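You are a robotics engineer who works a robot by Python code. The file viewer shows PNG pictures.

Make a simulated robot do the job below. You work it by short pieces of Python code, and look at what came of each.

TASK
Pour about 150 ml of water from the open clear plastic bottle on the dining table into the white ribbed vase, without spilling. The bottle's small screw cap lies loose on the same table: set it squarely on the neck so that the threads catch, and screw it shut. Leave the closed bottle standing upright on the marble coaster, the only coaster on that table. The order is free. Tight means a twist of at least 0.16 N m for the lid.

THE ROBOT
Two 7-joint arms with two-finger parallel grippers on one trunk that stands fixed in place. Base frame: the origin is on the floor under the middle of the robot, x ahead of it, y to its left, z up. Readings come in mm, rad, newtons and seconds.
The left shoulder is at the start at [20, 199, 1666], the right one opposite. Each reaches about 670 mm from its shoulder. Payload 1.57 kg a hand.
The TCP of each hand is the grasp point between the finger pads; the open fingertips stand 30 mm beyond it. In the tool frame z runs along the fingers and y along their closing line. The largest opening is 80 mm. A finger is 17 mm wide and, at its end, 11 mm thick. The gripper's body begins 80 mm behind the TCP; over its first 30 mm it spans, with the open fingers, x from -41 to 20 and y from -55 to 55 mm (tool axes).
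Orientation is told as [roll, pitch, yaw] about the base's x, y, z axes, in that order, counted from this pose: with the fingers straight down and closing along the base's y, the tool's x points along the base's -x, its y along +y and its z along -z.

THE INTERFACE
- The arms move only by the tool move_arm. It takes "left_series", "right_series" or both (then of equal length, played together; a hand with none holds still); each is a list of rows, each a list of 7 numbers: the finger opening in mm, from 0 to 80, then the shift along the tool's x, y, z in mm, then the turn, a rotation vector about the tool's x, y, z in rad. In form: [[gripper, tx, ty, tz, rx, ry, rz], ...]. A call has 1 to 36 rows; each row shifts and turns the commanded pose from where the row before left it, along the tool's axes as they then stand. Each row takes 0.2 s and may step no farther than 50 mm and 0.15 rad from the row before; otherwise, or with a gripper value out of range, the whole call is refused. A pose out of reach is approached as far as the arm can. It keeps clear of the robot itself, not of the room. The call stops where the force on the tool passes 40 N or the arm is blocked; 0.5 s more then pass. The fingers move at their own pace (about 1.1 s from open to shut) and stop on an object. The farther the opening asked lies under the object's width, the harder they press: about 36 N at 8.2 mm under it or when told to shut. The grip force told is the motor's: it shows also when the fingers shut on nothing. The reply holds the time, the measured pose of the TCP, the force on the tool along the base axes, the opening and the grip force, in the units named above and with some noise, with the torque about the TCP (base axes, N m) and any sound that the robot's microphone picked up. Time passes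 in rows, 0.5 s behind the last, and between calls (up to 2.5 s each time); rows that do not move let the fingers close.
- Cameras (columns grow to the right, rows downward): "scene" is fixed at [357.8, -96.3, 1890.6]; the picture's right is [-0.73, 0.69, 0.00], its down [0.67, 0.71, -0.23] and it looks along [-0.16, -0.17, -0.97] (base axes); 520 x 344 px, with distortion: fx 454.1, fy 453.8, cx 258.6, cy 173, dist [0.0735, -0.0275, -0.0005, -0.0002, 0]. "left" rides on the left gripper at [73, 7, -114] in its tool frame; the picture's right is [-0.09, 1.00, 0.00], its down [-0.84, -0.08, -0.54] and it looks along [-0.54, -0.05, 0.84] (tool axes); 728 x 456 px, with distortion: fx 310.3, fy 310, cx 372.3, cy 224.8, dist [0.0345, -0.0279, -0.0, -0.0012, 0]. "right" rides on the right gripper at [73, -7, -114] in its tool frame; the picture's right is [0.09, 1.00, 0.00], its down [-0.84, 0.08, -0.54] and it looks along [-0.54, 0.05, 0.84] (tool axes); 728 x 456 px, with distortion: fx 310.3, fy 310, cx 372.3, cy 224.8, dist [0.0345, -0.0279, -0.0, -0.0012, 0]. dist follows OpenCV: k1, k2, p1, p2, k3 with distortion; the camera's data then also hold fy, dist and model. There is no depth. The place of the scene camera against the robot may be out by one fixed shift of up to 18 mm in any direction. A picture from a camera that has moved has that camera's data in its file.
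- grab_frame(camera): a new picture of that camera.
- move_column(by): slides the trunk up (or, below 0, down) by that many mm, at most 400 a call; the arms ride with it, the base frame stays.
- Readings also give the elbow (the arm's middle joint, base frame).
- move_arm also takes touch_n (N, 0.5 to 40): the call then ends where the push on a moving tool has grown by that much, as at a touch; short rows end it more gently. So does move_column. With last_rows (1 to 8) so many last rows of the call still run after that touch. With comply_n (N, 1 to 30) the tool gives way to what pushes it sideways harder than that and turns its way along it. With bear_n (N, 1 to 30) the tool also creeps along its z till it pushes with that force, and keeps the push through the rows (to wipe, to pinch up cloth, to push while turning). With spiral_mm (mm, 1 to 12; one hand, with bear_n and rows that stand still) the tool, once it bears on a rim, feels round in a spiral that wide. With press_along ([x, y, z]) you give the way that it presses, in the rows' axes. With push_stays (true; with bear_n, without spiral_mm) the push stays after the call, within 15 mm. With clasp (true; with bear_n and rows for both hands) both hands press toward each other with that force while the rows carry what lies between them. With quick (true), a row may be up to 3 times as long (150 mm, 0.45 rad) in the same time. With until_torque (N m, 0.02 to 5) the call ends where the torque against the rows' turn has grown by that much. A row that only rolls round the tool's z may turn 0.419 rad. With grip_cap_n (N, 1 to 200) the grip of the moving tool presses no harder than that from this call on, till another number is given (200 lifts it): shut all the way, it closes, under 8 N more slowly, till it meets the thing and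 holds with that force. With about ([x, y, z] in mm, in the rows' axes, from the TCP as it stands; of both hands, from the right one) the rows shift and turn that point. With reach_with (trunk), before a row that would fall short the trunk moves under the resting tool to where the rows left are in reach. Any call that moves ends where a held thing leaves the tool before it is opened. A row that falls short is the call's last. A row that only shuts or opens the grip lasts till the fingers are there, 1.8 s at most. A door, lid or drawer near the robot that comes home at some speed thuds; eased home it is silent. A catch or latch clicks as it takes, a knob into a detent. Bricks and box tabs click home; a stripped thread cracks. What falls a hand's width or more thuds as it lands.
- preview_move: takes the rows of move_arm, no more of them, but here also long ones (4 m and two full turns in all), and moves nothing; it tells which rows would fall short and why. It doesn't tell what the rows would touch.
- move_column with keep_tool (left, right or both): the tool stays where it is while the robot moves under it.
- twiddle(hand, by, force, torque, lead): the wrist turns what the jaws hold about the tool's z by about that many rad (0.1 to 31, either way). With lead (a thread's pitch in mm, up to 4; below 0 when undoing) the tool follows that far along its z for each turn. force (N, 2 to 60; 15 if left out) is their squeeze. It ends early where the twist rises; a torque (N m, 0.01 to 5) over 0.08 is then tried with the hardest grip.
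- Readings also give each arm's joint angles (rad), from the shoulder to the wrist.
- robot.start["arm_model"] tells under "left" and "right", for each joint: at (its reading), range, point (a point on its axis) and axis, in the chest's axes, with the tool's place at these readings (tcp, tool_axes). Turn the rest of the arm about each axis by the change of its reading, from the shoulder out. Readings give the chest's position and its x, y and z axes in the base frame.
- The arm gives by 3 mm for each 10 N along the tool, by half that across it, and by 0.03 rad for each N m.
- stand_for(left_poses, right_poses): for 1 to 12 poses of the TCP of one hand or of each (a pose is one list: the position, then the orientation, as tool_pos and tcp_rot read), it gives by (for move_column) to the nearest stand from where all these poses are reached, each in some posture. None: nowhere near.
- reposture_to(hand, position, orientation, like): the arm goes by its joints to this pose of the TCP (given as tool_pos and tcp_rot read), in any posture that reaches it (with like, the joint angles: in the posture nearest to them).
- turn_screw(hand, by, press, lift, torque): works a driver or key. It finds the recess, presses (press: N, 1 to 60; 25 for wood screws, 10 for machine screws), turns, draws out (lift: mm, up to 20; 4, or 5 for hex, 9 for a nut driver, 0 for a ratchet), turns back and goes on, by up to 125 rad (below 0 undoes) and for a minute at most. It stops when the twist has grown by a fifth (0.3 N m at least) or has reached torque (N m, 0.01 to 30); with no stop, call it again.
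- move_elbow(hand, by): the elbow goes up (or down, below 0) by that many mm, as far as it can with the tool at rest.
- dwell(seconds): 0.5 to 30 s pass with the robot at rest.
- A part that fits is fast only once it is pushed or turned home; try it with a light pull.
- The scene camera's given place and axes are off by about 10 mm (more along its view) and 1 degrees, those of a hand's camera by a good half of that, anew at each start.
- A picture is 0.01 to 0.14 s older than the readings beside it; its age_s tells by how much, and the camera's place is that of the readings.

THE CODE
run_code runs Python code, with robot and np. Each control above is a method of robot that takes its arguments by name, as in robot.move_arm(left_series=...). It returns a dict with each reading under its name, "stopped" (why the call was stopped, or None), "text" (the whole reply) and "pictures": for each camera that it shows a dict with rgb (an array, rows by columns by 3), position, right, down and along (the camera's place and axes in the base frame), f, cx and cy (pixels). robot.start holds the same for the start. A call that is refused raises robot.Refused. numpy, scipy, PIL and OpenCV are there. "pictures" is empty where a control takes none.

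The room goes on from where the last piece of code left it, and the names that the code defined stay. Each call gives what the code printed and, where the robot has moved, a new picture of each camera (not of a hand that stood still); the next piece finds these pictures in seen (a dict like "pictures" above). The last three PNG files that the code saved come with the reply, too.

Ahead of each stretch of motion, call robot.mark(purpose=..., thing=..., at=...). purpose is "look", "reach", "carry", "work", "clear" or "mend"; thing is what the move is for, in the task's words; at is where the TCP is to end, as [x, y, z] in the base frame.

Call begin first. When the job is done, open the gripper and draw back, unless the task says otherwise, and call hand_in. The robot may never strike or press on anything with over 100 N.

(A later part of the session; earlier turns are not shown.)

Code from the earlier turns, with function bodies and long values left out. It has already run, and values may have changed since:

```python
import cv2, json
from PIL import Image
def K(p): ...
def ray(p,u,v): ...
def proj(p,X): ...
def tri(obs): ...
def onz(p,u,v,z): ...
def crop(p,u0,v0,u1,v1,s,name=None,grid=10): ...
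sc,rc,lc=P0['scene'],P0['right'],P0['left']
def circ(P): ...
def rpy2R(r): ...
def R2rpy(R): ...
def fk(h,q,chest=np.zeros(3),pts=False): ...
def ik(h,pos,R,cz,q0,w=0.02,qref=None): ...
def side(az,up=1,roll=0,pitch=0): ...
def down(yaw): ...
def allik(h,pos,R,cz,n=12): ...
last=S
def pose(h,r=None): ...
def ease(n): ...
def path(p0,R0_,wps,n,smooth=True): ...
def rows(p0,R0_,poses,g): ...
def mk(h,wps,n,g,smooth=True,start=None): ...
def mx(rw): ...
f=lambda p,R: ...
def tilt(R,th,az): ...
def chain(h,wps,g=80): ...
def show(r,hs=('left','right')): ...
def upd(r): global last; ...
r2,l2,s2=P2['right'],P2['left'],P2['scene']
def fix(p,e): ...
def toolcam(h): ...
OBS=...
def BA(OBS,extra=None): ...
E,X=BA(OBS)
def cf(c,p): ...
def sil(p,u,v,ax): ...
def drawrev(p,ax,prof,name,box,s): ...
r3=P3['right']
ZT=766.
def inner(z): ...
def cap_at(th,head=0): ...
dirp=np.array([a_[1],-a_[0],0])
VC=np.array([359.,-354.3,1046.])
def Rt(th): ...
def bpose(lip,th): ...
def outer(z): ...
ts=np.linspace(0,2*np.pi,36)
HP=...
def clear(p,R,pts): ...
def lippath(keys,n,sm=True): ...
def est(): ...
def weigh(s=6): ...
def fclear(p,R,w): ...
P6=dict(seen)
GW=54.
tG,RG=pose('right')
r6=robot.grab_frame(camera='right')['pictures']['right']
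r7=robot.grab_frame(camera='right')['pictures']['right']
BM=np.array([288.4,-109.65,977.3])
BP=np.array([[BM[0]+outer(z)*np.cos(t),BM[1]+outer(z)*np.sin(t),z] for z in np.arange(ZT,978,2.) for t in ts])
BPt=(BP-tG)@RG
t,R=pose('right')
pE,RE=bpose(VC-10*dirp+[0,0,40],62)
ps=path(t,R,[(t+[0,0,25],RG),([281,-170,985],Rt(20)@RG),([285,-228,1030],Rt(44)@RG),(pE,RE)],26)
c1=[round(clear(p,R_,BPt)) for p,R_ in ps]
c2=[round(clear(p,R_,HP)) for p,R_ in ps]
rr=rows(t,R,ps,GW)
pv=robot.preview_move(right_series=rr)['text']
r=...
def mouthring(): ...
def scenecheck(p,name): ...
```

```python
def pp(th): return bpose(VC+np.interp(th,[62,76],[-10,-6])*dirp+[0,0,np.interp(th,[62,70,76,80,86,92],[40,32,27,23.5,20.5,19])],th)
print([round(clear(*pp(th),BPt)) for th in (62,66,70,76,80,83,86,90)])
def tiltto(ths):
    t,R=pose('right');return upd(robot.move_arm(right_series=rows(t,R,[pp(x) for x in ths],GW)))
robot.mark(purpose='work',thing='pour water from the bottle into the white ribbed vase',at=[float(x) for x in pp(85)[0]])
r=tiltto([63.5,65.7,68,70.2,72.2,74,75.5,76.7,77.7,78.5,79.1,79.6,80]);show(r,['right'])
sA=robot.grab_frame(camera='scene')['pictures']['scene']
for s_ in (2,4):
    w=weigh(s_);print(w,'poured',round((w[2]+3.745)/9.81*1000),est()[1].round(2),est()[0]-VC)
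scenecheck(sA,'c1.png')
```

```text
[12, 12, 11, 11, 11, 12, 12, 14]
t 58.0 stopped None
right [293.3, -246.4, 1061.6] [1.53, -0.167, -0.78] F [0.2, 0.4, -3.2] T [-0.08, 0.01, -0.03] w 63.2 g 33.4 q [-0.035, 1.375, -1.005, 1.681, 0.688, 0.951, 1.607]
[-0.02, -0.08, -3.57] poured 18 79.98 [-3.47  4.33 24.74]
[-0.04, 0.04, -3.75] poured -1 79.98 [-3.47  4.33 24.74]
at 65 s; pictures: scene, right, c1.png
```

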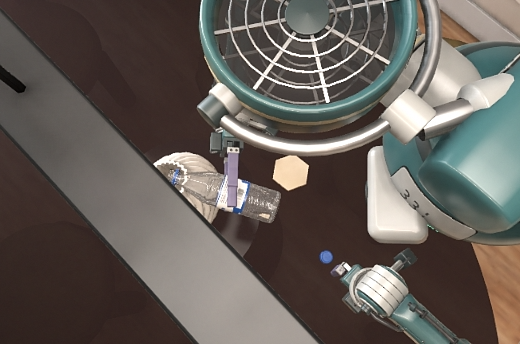

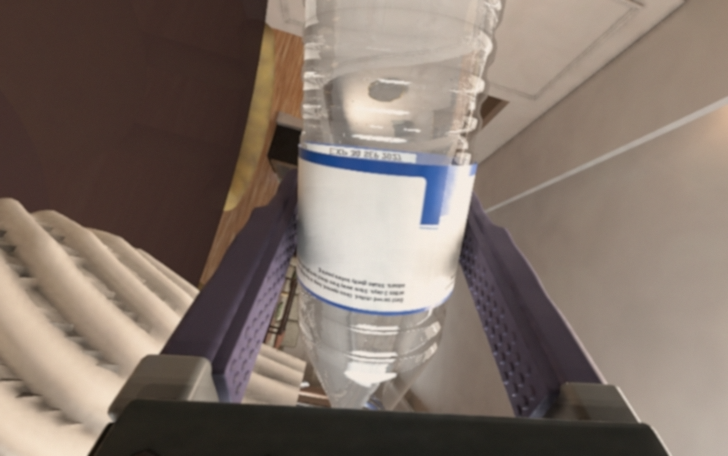

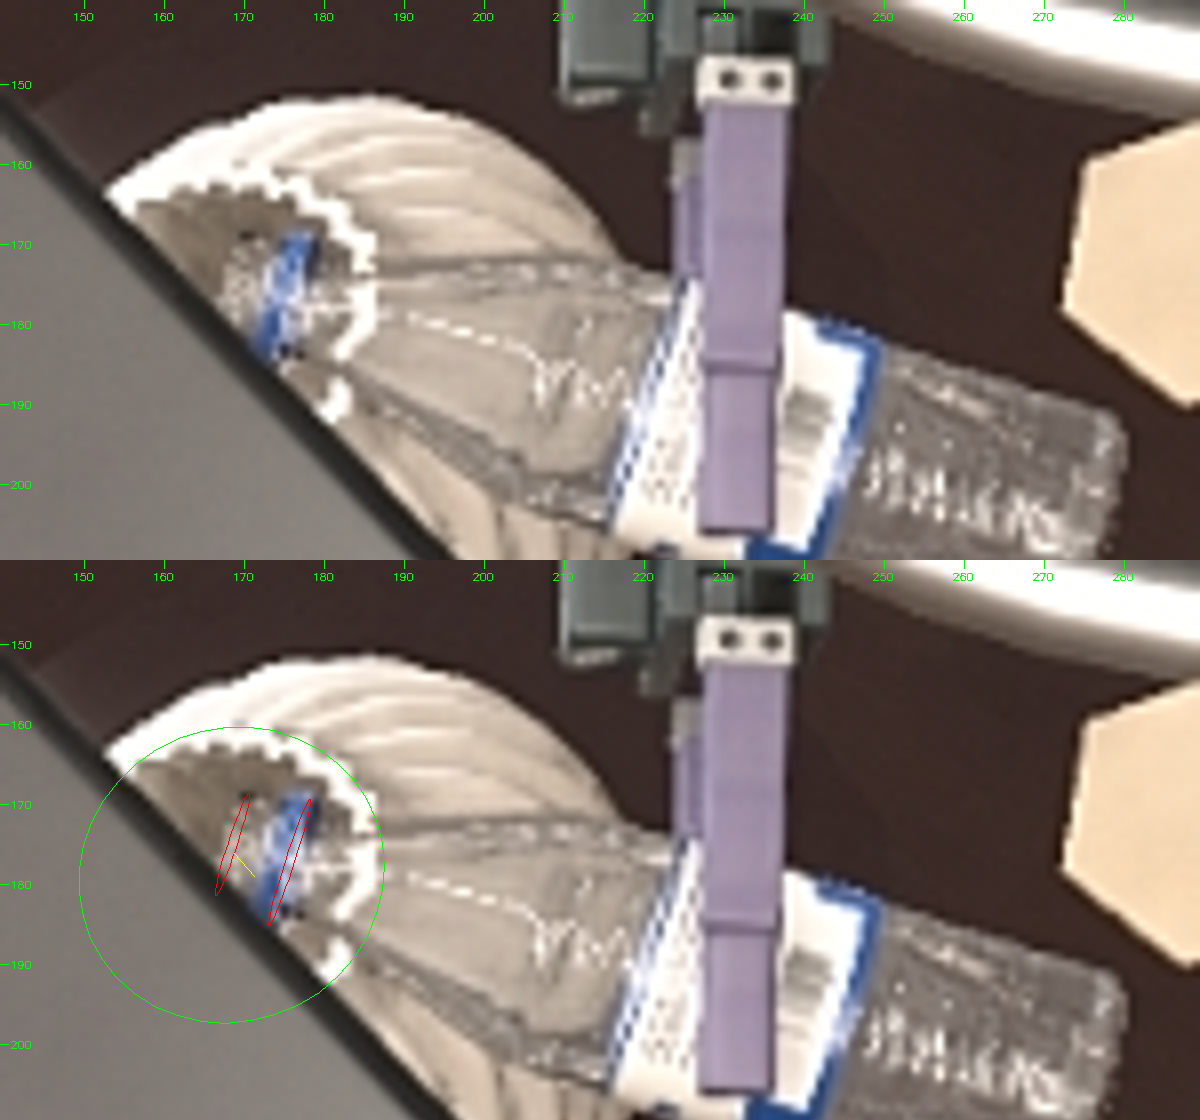

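```python
r=tiltto([80.5,81.1,81.7,82.3,82.9,83.5,84]);show(r,['right']);print(r['text'][-200:])
sA=robot.grab_frame(camera='scene')['pictures']['scene']
for s_ in (2,2,2,4):
    w=weigh(s_);print(last['t'],w,'poured',round((w[2]+3.745)/9.81*1000),est()[1].round(2),est()[0]-VC)
    if w[2]>-2.3: break
scenecheck(sA,'c1.png');print(last['text'][-200:])
```

```text
t 70.3 stopped None
right [293.4, -244.5, 1066.5] [1.552, -0.101, -0.773] F [0.6, -0.6, -3.3] T [-0.03, -0.04, 0.03] w 63.2 g 33.6 q [-0.023, 1.37, -1.009, 1.677, 0.677, 0.969, 1.682]
 about the tool's z of: [1.396, -5.934]
trunk travel left (down, up): [-702.0, 538.0]
chest position: [-1.1, -0.4, 1327.5]
chest axes: [[1.0, 0.0, -0.0002], [0.0, 1.0, 0.0002], [0.0002, -0.0002, 1.0]]
73.1 [0.29, 0.04, -3.16] poured 60 83.98 [-2.3   6.44 21.2 ]
75.5 [0.07, 0.11, -3.14] poured 62 83.98 [-2.3   6.44 21.2 ]
77.8 [0.05, 0.01, -3.18] poured 58 83.98 [-2.3   6.44 21.2 ]
82.1 [-0.02, 0.01, -3.03] poured 73 83.98 [-2.3   6.44 21.2 ]
82]
right_elbow: [29.7, -428.6, 1256.6]
trunk travel left (down, up): [-702.0, 538.0]
chest position: [-1.1, -0.4, 1327.5]
chest axes: [[1.0, 0.0, -0.0002], [0.0, 1.0, 0.0001], [0.0002, -0.0001, 1.0]]
at 82 s; pictures: scene, right, c1.png
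```

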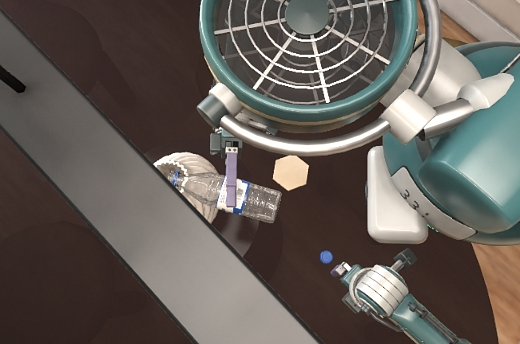

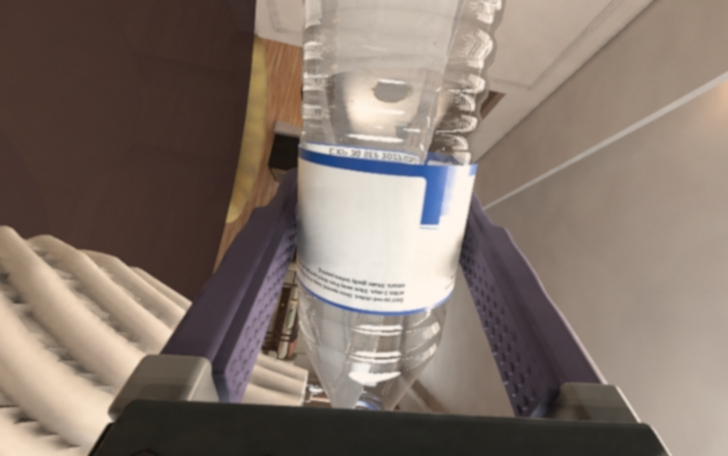

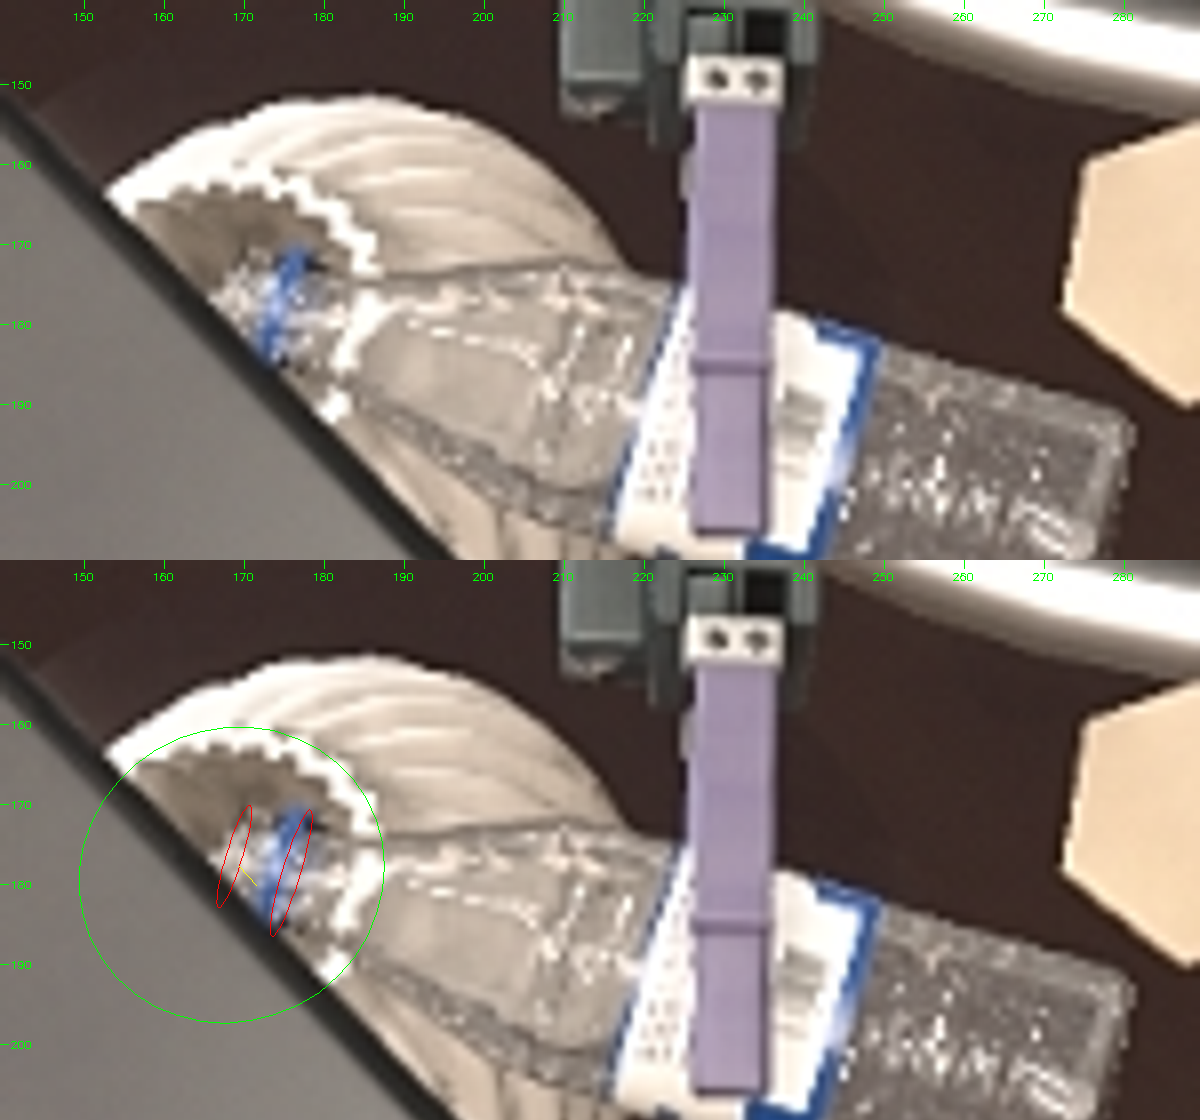

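```python
r=tiltto([84.5,85,85.6,86.2,86.7,87.1,87.5]);show(r,['right'])
sA=robot.grab_frame(camera='scene')['pictures']['scene']
for s_ in (2,3,4):
    w=weigh(s_);print(last['t'],w,'poured',round((w[2]+3.745)/9.81*1000),est()[1].round(2),est()[0]-VC)
    if w[2]>-2.15: break
scenecheck(sA,'c1.png')
```

```text
t 87.2 stopped None
right [294.4, -245.5, 1074.4] [1.562, -0.043, -0.789] F [-0.1, 0.3, -3.0] T [-0.03, -0.03, 0.0] w 63.2 g 32.9 q [-0.031, 1.395, -1.007, 1.709, 0.714, 0.974, 1.716]
90.0 [0.17, 0.1, -2.61] poured 116 87.34 [-2.99  4.62 21.89]
93.3 [0.12, -0.16, -2.37] poured 140 87.34 [-2.99  4.62 21.99]
97.6 [-0.05, -0.06, -2.36] poured 141 87.34 [-2.99  4.62 21.99]
at 98 s; pictures: scene, right, c1.png
```

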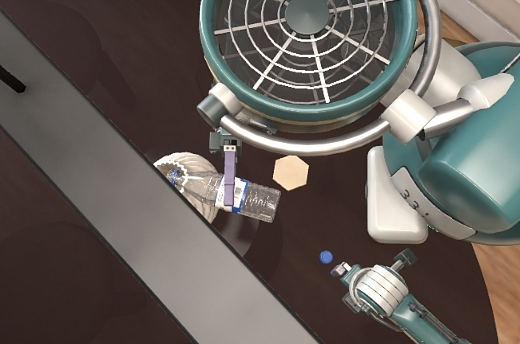

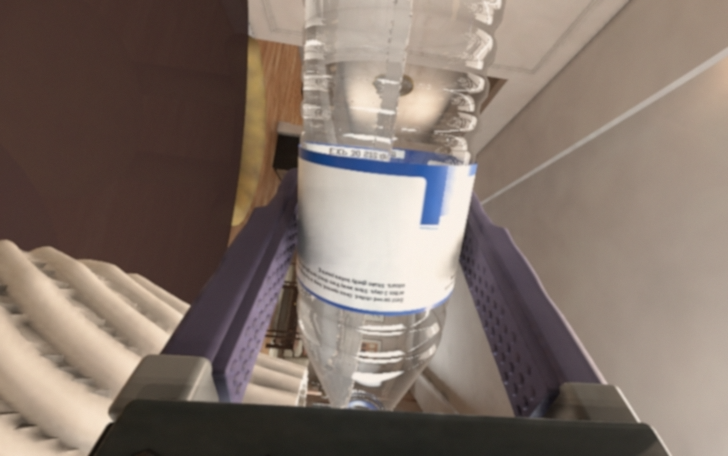

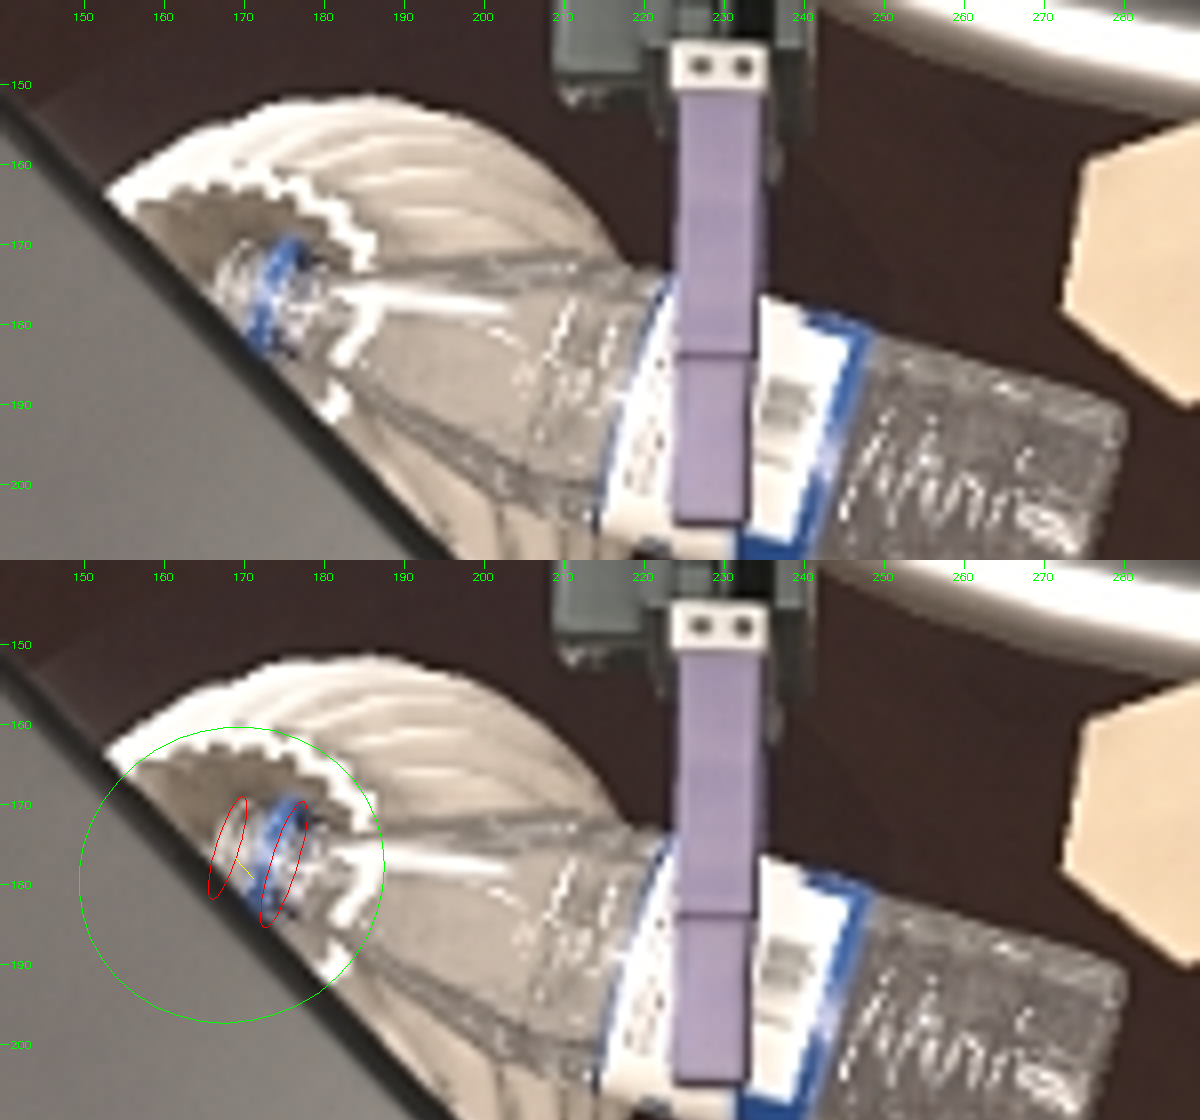

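```python
w=weigh(8);print(last['t'],w,'poured',round((w[2]+3.745)/9.81*1000),est()[1].round(2))
```

```text
109.2 [0.08, -0.05, -2.22] poured 155 87.34
at 109 s; pictures: scene
```

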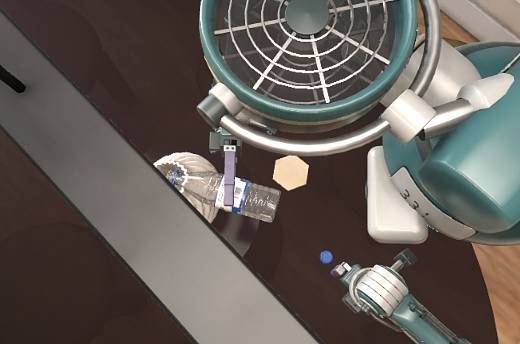

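```python
t,R=pose('right')
back=[pp(x) for x in (85.5,82,77,71,65)]
mid=np.array([292,-145,925.])
ps=back+path(*back[-1],[([285,-228,1030],Rt(44)@RG),([283,-178,985],Rt(20)@RG),(mid,RG)],19,False)[:13]
ps+=path(*ps[-1],[(mid,RG)],8,False)[:0]
# ease the end of the way
full=path(*back[-1],[([285,-228,1030],Rt(44)@RG),([283,-178,985],Rt(20)@RG),(mid,RG)],200,False)
tt=np.arange(1,17)/16;idx=np.clip((200*(1-(1-tt)**1.6)).astype(int)-1,0,199)
ps=back+[full[i] for i in idx]
c1=[round(clear(p,R_,BPt)) for p,R_ in ps];c2=[round(clear(p,R_,HP)) for p,R_ in ps];print(c1,c2)
rr=rows(t,R,ps,GW);n=len(rr)
CAP=X['cap'].copy()
rl=[[80,0,0,0,0,0,0]]*4+mk('left',[([CAP[0],CAP[1],850],down(0))],n-4,48)
pv=robot.preview_move(left_series=rl,right_series=rr)['text'];print(mx(rr),mx(rl),pv)
if min(c1)>=9 and min(c2)>=12 and 'every row' in pv:
    robot.mark(purpose='reach',thing='small screw cap (while the bottle is righted)',at=[float(CAP[0]),float(CAP[1]),850.])
    r=upd(robot.move_arm(left_series=rl,right_series=rr));print(r['text'])
    w=weigh(8);print(w,'poured',round((w[2]+3.745)/9.81*1000))
```

```text
[12, 11, 11, 11, 12, 21, 31, 41, 51, 61, 69, 78, 84, 89, 92, 94, 95, 95, 96, 96, 95] [40, 38, 36, 34, 32, 34, 37, 40, 44, 49, 54, 60, 65, 69, 72, 73, 75, 76, 76, 76, 76]
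(np.float64(15.5), np.float64(0.108)) (np.float64(13.5), np.float64(0.0)) every row is in reach
t: 113.8
left_tool_pos: [209.3, -22.2, 849.8]
left_tcp_rot: [0.0, -0.001, 0.001]
left_wrist_force: [-0.4, 0.4, -0.2]
left_wrist_torque: [0.02, -0.01, -0.01]
left_width: 48.0
left_grip_force: 0.0
left_joint angles: [0.665, 0.038, -1.639, 1.326, 0.688, -1.307, 1.447]
left_elbow: [168.5, 181.1, 1142.2]
right_tool_pos: [291.0, -143.6, 922.6]
right_tcp_rot: [0.034, -1.307, 0.506]
right_wrist_force: [-0.9, -0.4, -2.5]
right_wrist_torque: [0.03, -0.04, 0.03]
right_width: 63.1
right_grip_force: 33.0
right_joint angles: [-0.234, 0.728, -0.782, 1.548, 0.808, 0.457, -0.319]
right_elbow: [-5.8, -344.6, 1137.9]
left joints allow a turn about the tool's z of: [4.887, -2.094]
right joints allow a turn about the tool's z of: [3.491, -4.189]
trunk travel left (down, up): [-702.0, 538.0]
chest position: [-1.1, -0.5, 1327.8]
chest axes: [[1.0, 0.0, -0.0001], [0.0, 1.0, 0.0], [0.0001, 0.0, 1.0]]
[0.01, 0.02, -2.29] poured 148
at 122 s; pictures: scene, right, left
```

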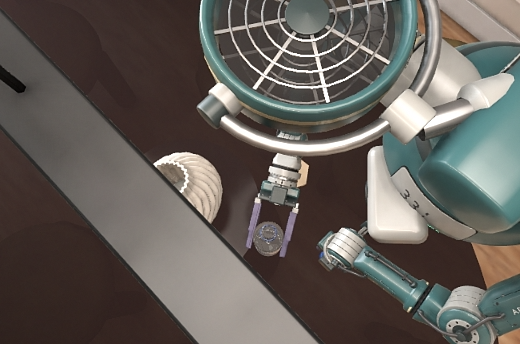

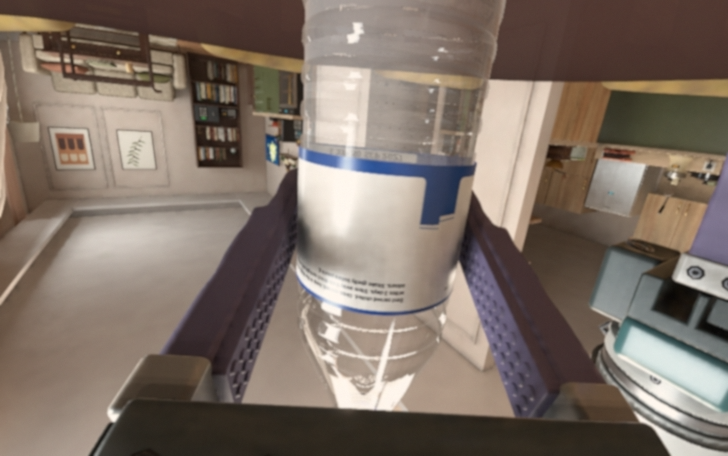

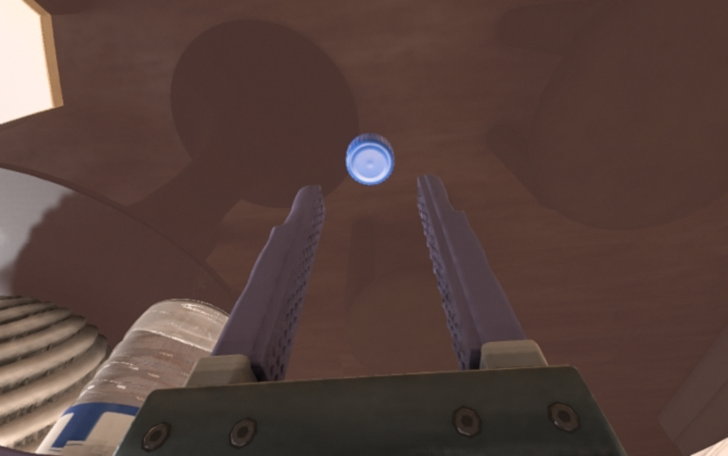

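```python
P8=dict(seen);l8=P8['left']
crop(l8,335,123,405,193,14,'c1.png',grid=5)
crop(l8,0,0,130,140,6,'c2.png')
Image.fromarray(np.hstack([crop(l8,290,170,340,230,10),crop(l8,405,165,455,225,10)])).save('c3.png')
```

```text
at 122 s; pictures: c1.png, c2.png, c3.png
```

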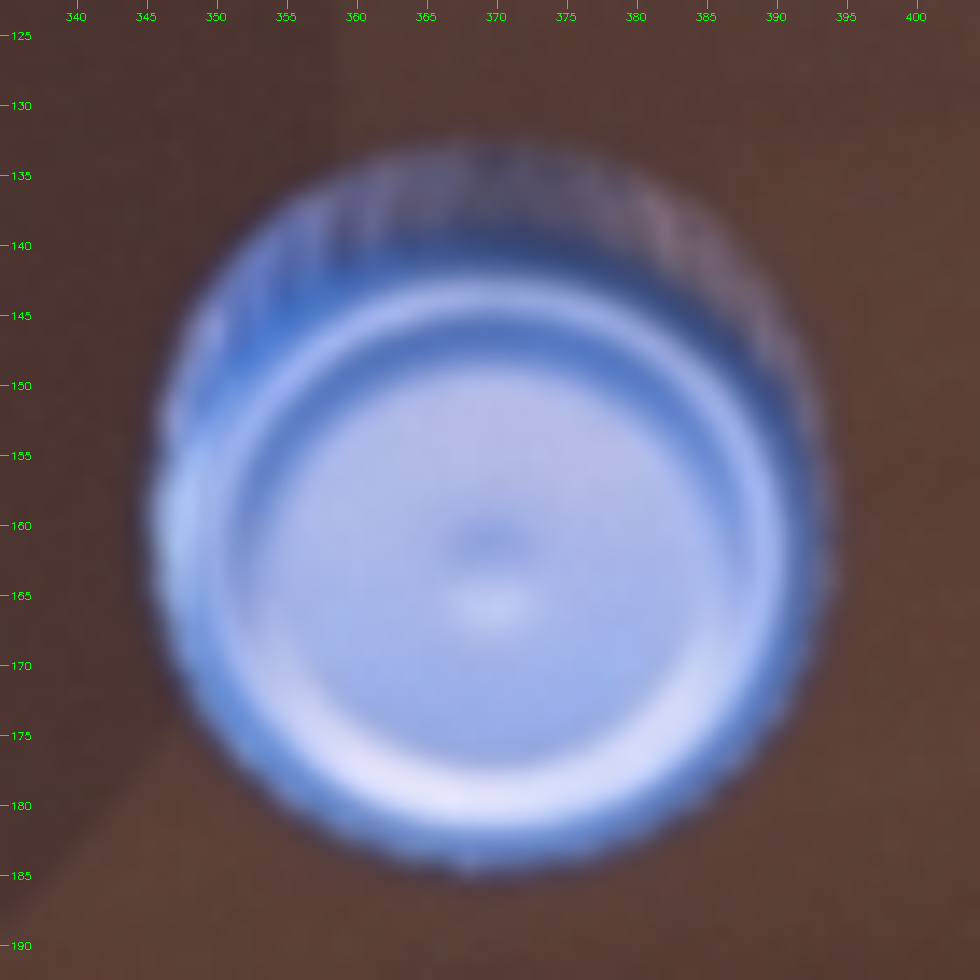

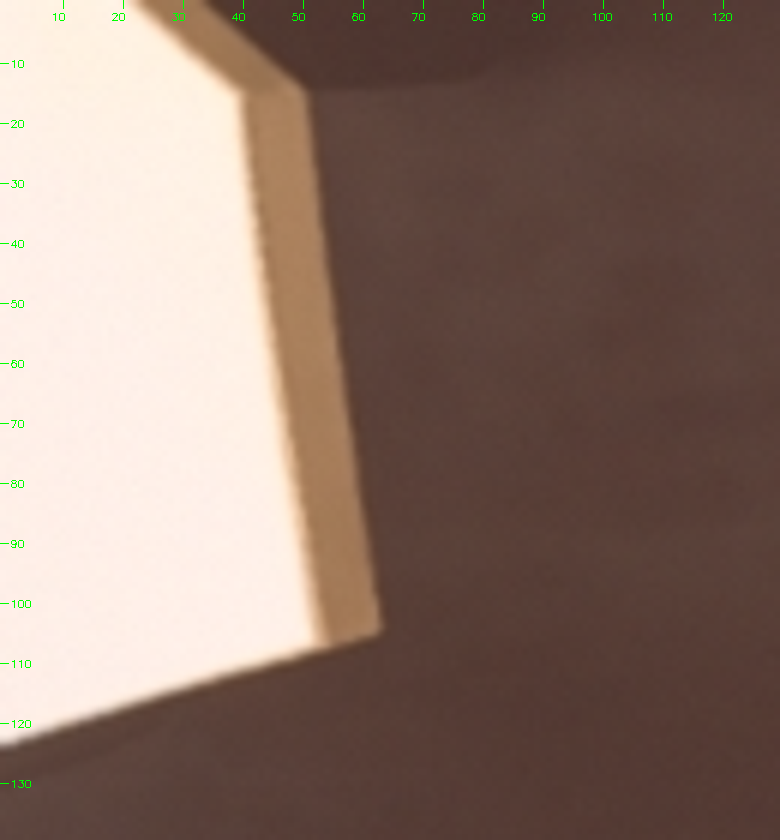

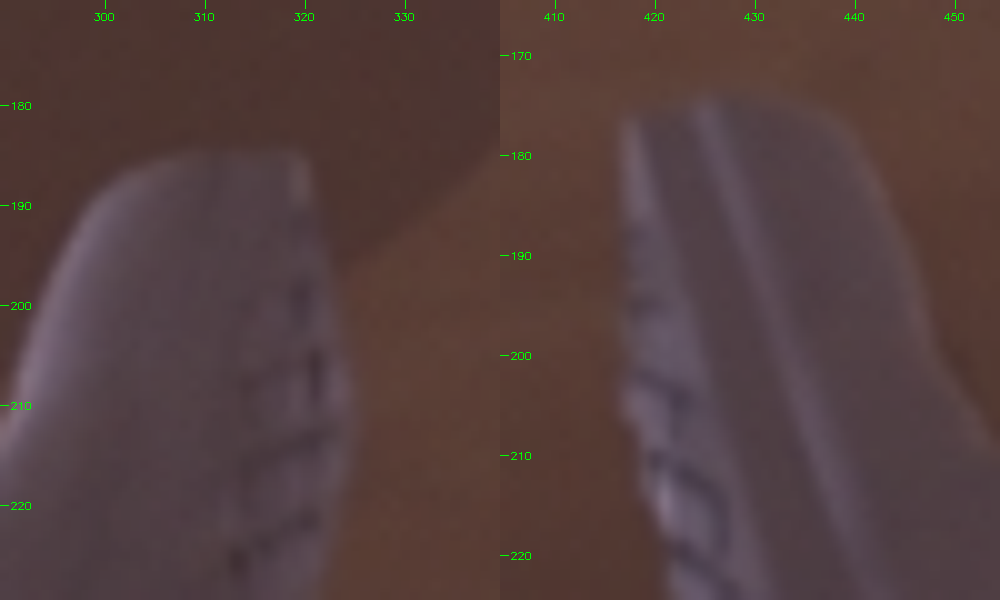

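```python
OBS['cap'].append(('left',l8,369.6,163.0))
OBS['cB'].append(('left',l8,53,107.7))
OBS['cD']=[('scene',sc,306,183.5),('left',l8,39.8,14.7),('left',l2,97,38)][:2]
OBS['ring'].append(('right',r3,363.5,380))
E,X=BA(OBS)
L8=cf('left',l8)
print('table under coaster',[sil(L8,63,104.5,X['cB'][:2]),sil(L8,50.5,14.3,X['cD'][:2])])
c=X['cap'];print('cap radius',sil(L8,345.3,160,c[:2]),sil(L8,394.2,160,c[:2]))
o,d=ray(L8,369.5,132.5);print('cap bottom z',o[2]+d[2]*((c[0]-15.2-o[0])/d[0]))
CO=np.mean([onz(cf('scene',sc),u,v,X['cB'][2]) for u,v in [(293.5,153),(308.7,165),(306,183.5),(288,190.5),(272.4,178.3),(275.3,160)]],0);print('coaster',CO)
```

```text
rms 0.58 w 8.06511045684764
scene [  2.16   3.88 -21.77] [-0.13 -0.26  0.9 ]
left [ 1.96 -1.37  1.43] [-0.19 -0.37  0.48]
right [-2.92 -1.49 14.68] [-0.33  0.14 -0.01]
cap [210.24 -22.33 777.59] [0.76 0.67 2.3 ]
ring [ 289.34 -112.14  965.3 ] [0.54 0.63 0.67]
vase [ 357.29 -354.67 1046.3 ] [1.41 1.47 2.18]
cA [ 164.72 -253.39  774.24] [1.13 1.41 4.05]
cB [ 158.98 -202.62  774.01] [0.76 1.24 1.49]
cC [ 124.02 -282.6   774.09] [1.44 3.09 7.55]
cD [ 113.55 -183.26  772.33] [0.84 2.48 2.94]
table under coaster [(766.4, -0.3), (765.2, 0.1)]
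cap radius (781.1, -15.8) (779.3, 15.2)
cap bottom z 763.4035084776989
coaster [ 118.93 -232.67  774.01]
at 122 s; pictures: none, as the robot has not moved
```

```python
tgt=np.array([210.4,-22.3,798.5])
robot.mark(purpose='reach',thing='small screw cap',at=[float(x) for x in tgt])
r=upd(robot.move_arm(left_series=mk('left',[(tgt,down(0))],8,48)));show(r,['left'])
l9=robot.grab_frame(camera='left')['pictures']['left'];L9=cf('left',l9)
a=crop(l9,300,155,450,265,8,grid=10);tt=np.linspace(0,2*np.pi,60)
t,R=pose('left')
for z in (765.5,776):
    cv2.polylines(a,[((proj(L9,np.c_[t[0]+15.3*np.cos(tt),t[1]+15.3*np.sin(tt),z+0*tt])-[300,155]+0.5)*8).astype(np.int32)],True,(255,0,0),1)
cv2.circle(a,tuple(((proj(L9,[t[0],t[1],777.6])[0]-[300,155]+0.5)*8).astype(int)),3,(255,0,0),-1)
Image.fromarray(a).save('c1.png')
```

```text
t 123.8 stopped None
left [210.4, -21.3, 798.7] [0.0, -0.001, 0.001] F [-0.1, -0.9, -1.0] T [0.01, 0.02, 0.02] w 48.0 g 0.1 q [0.579, -0.079, -1.649, 0.958, 0.67, -1.091, 1.314]
at 124 s; pictures: scene, left, c1.png
```

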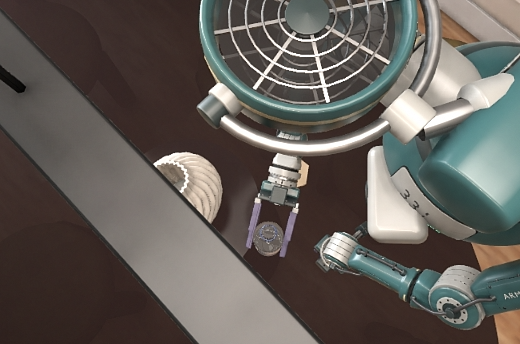

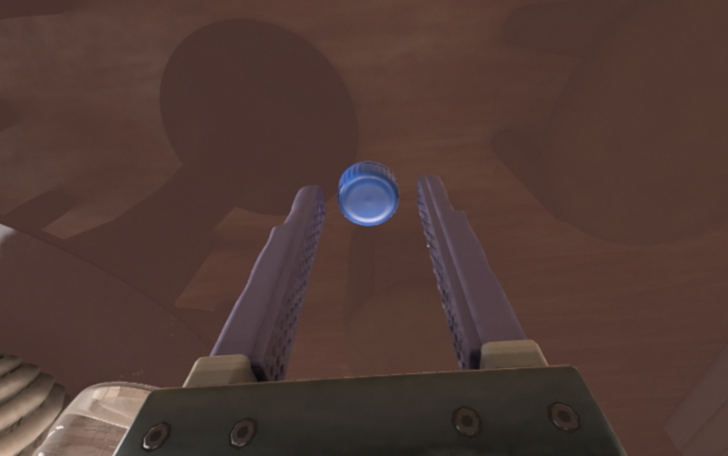

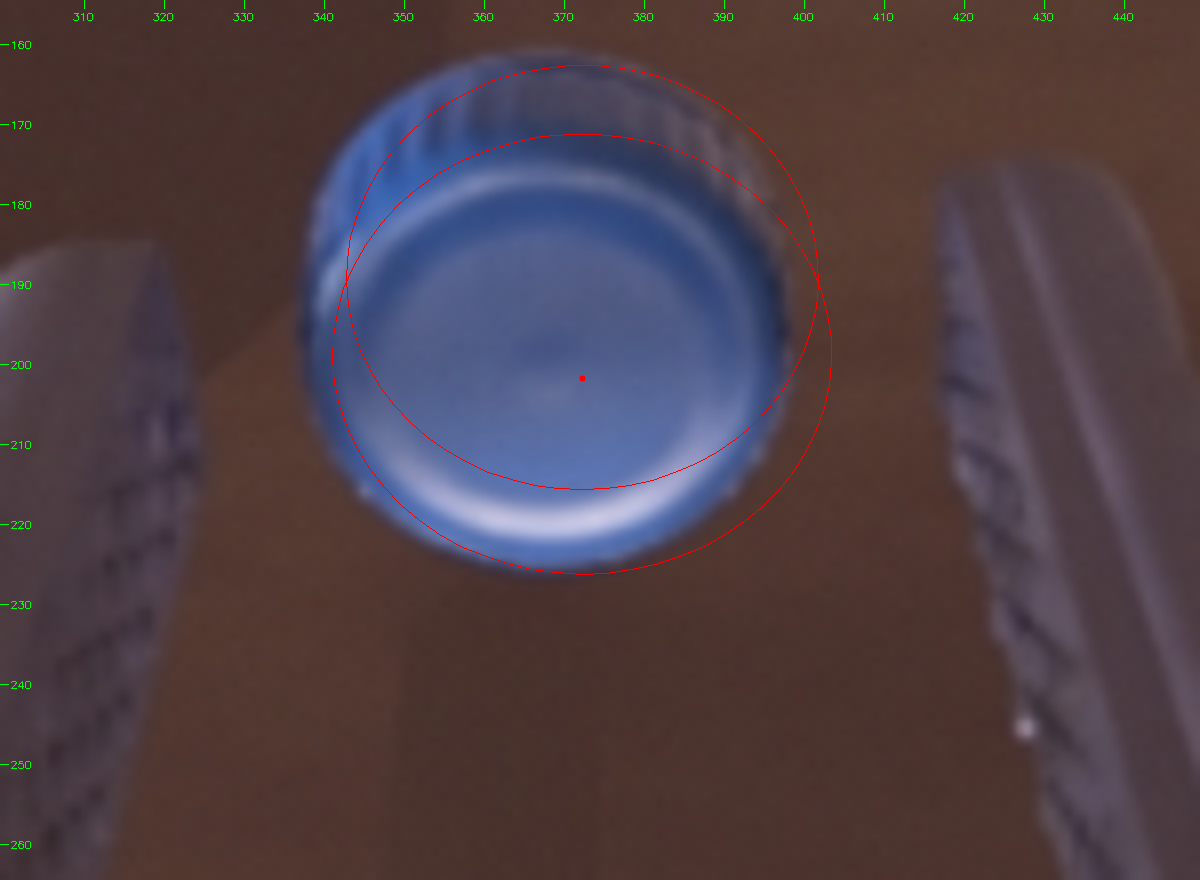

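```python
CW=21.
r=upd(robot.move_arm(left_series=[[CW,0,0,0,0,0,0]]*2));show(r,['left'])
tC,RC=pose('left')
l10=robot.grab_frame(camera='left')['pictures']['left'];L10=cf('left',l10)
a=crop(l10,300,155,450,265,8,grid=10)
for z in (765.5,776):
    cv2.polylines(a,[((proj(L10,np.c_[tC[0]+15.1*np.cos(tt),tC[1]+15.1*np.sin(tt),z+0*tt])-[300,155]+0.5)*8).astype(np.int32)],True,(255,0,0),1)
cv2.circle(a,tuple(((proj(L10,[tC[0],tC[1],777.6])[0]-[300,155]+0.5)*8).astype(int)),3,(255,0,0),-1)
Image.fromarray(a).save('c1.png')
```

```text
t 124.9 stopped None
left [210.3, -21.3, 798.7] [0.0, -0.001, 0.001] F [-0.3, 0.6, 0.1] T [-0.02, 0.0, 0.02] w 30.5 g 34.5 q [0.578, -0.079, -1.649, 0.958, 0.67, -1.091, 1.314]
at 125 s; pictures: scene, left, c1.png
```

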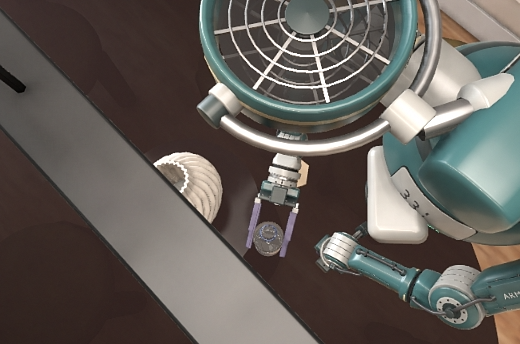

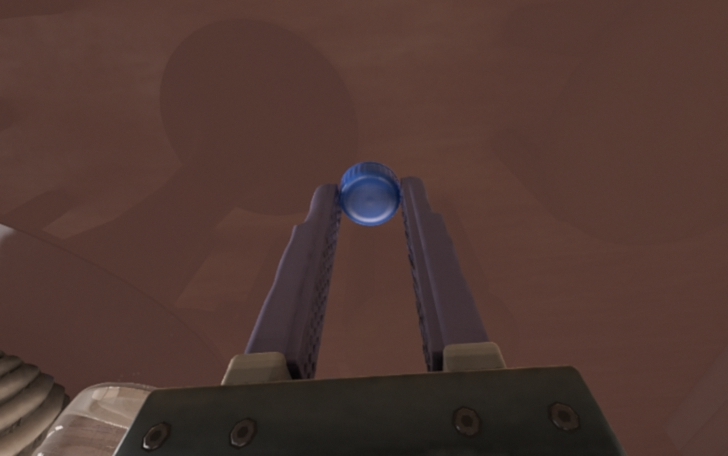

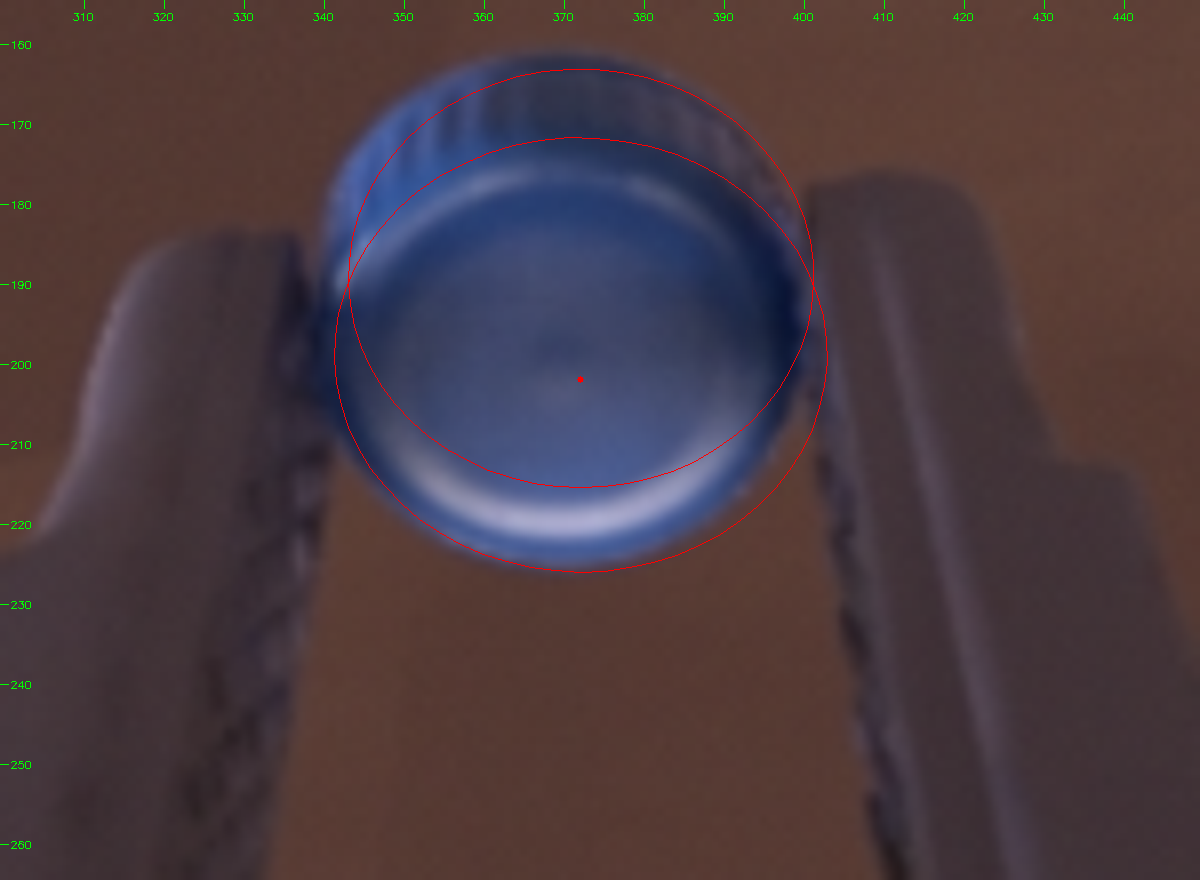

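```python
NB=np.array([300.,-118.]);dB=np.r_[NB-BM[:2],0]
YAW=50
n=16
rl=mk('left',[([213,-18,840],down(0)),([250,-15,950],down(20)),([282,-62,1035],down(40)),([298,-112,1046],down(YAW))],n,CW)
rr=mk('right',[(tG+dB+[0,0,5],RG)],10,GW)+[[GW,0,0,0,0,0,0]]*(n-10)
pv=robot.preview_move(left_series=rl,right_series=rr)['text'];print(mx(rr),mx(rl),pv)
if 'every row' in pv:
    robot.mark(purpose='carry',thing='small screw cap, to the bottle neck',at=[298.,-112.,1046.])
    r=upd(robot.move_arm(left_series=rl,right_series=rr));print(r['text'])
    if not r['stopped']:
        t,R=pose('right');tg=np.array([t[0],t[1],tG[2]-3])
        robot.mark(purpose='carry',thing='clear plastic bottle, stood on the table for capping',at=[float(x) for x in tG+dB])
        r=upd(robot.move_arm(right_series=mk('right',[(tg,RG)],6,GW,False),touch_n=2.5));show(r,['right']);print(weigh(1))
```

```text
(np.float64(9.0), np.float64(0.001)) (np.float64(28.9), np.float64(0.09)) every row is in reach
t: 128.6
left_tool_pos: [299.2, -111.4, 1044.8]
left_tcp_rot: [0.001, 0.005, 0.873]
left_wrist_force: [-0.2, 0.6, -0.1]
left_wrist_torque: [0.0, -0.01, -0.04]
left_width: 30.5
left_grip_force: 34.8
left_joint angles: [1.126, -0.339, -1.307, 1.056, 1.004, -1.693, 2.173]
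left_elbow: [218.4, 93.9, 1239.2]
right_tool_pos: [297.1, -120.8, 864.3]
right_tcp_rot: [-0.005, -1.305, 0.534]
right_wrist_force: [0.9, -0.1, -1.8]
right_wrist_torque: [0.01, 0.01, -0.05]
right_width: 63.1
right_grip_force: 33.3
right_joint angles: [-0.04, 0.489, -0.956, 1.066, 0.679, 0.648, -0.187]
right_elbow: [26.9, -296.1, 1106.6]
left joints allow a turn about the tool's z of: [5.236, -0.873]
right joints allow a turn about the tool's z of: [3.316, -3.665]
trunk travel left (down, up): [-702.0, 538.0]
chest position: [-1.0, 1.1, 1329.4]
chest axes: [[1.0, 0.0, -0.0001], [0.0, 1.0, 0.0001], [0.0001, -0.0001, 1.0]]
t 130.3 stopped stopped in row 6 (right hand): the force on the tool changed by as much as was asked; the commanded pose now lies on the row's line, as far along as the tool got
right [298.1, -120.2, 858.0] [0.022, -1.304, 0.509] F [-0.8, -0.5, -0.1] T [0.04, -0.04, -0.02] w 63.1 g 32.7 q [-0.017, 0.463, -0.979, 0.995, 0.663, 0.681, -0.15]
[0.07, 0.24, -0.3]
at 131 s; pictures: scene, right, left
```

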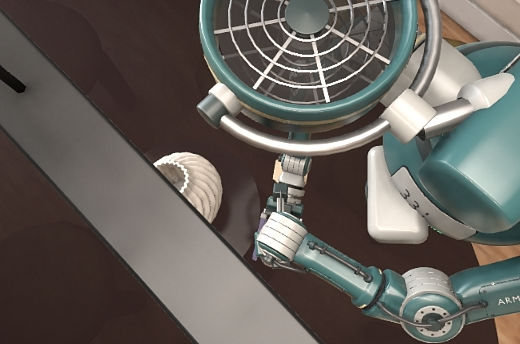

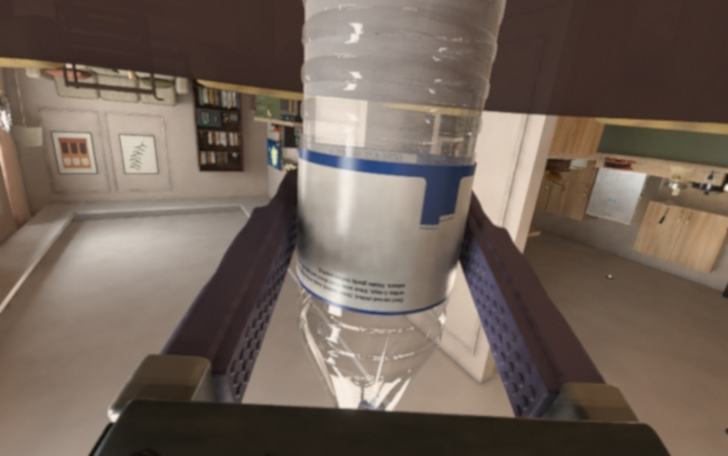

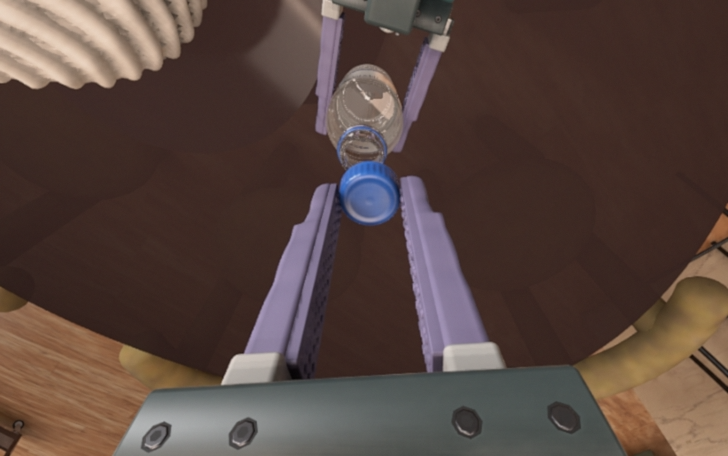

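```python
P11=dict(seen);l11=P11['left']
def neckpred(z):
    t,R=pose('right');return t+R@RG.T@(np.array([BM[0],BM[1],z])-tG)
def ringdraw(p,items,box,s,name):
    a=crop(p,*box,s,grid=5);b=a.copy();Lc=cf('left',p)
    for c,r_,col in items:
        cv2.polylines(b,[((proj(Lc,np.c_[c[0]+r_*np.cos(tt),c[1]+r_*np.sin(tt),c[2]+0*tt])-box[:2]+0.5)*s).astype(np.int32)],True,col,1)
    Image.fromarray(np.hstack([a,b])).save(name)
print(neckpred(977.3),neckpred(965.5),neckpred(766))
tl,Rl=pose('left')
ringdraw(l11,[(neckpred(977.3),12.5,(255,0,0)),(neckpred(965.5),15.3,(255,0,0)),(tl+[0,0,-33.2],15.1,(0,255,0)),(tl+[0,0,-22.7],15.1,(0,255,0))],(330,115,410,230),10,'c1.png')
```

```text
[ 300.36 -119.27  978.5 ] [ 300.34 -119.25  966.7 ] [ 299.91 -118.89  767.2 ]
at 131 s; pictures: c1.png
```

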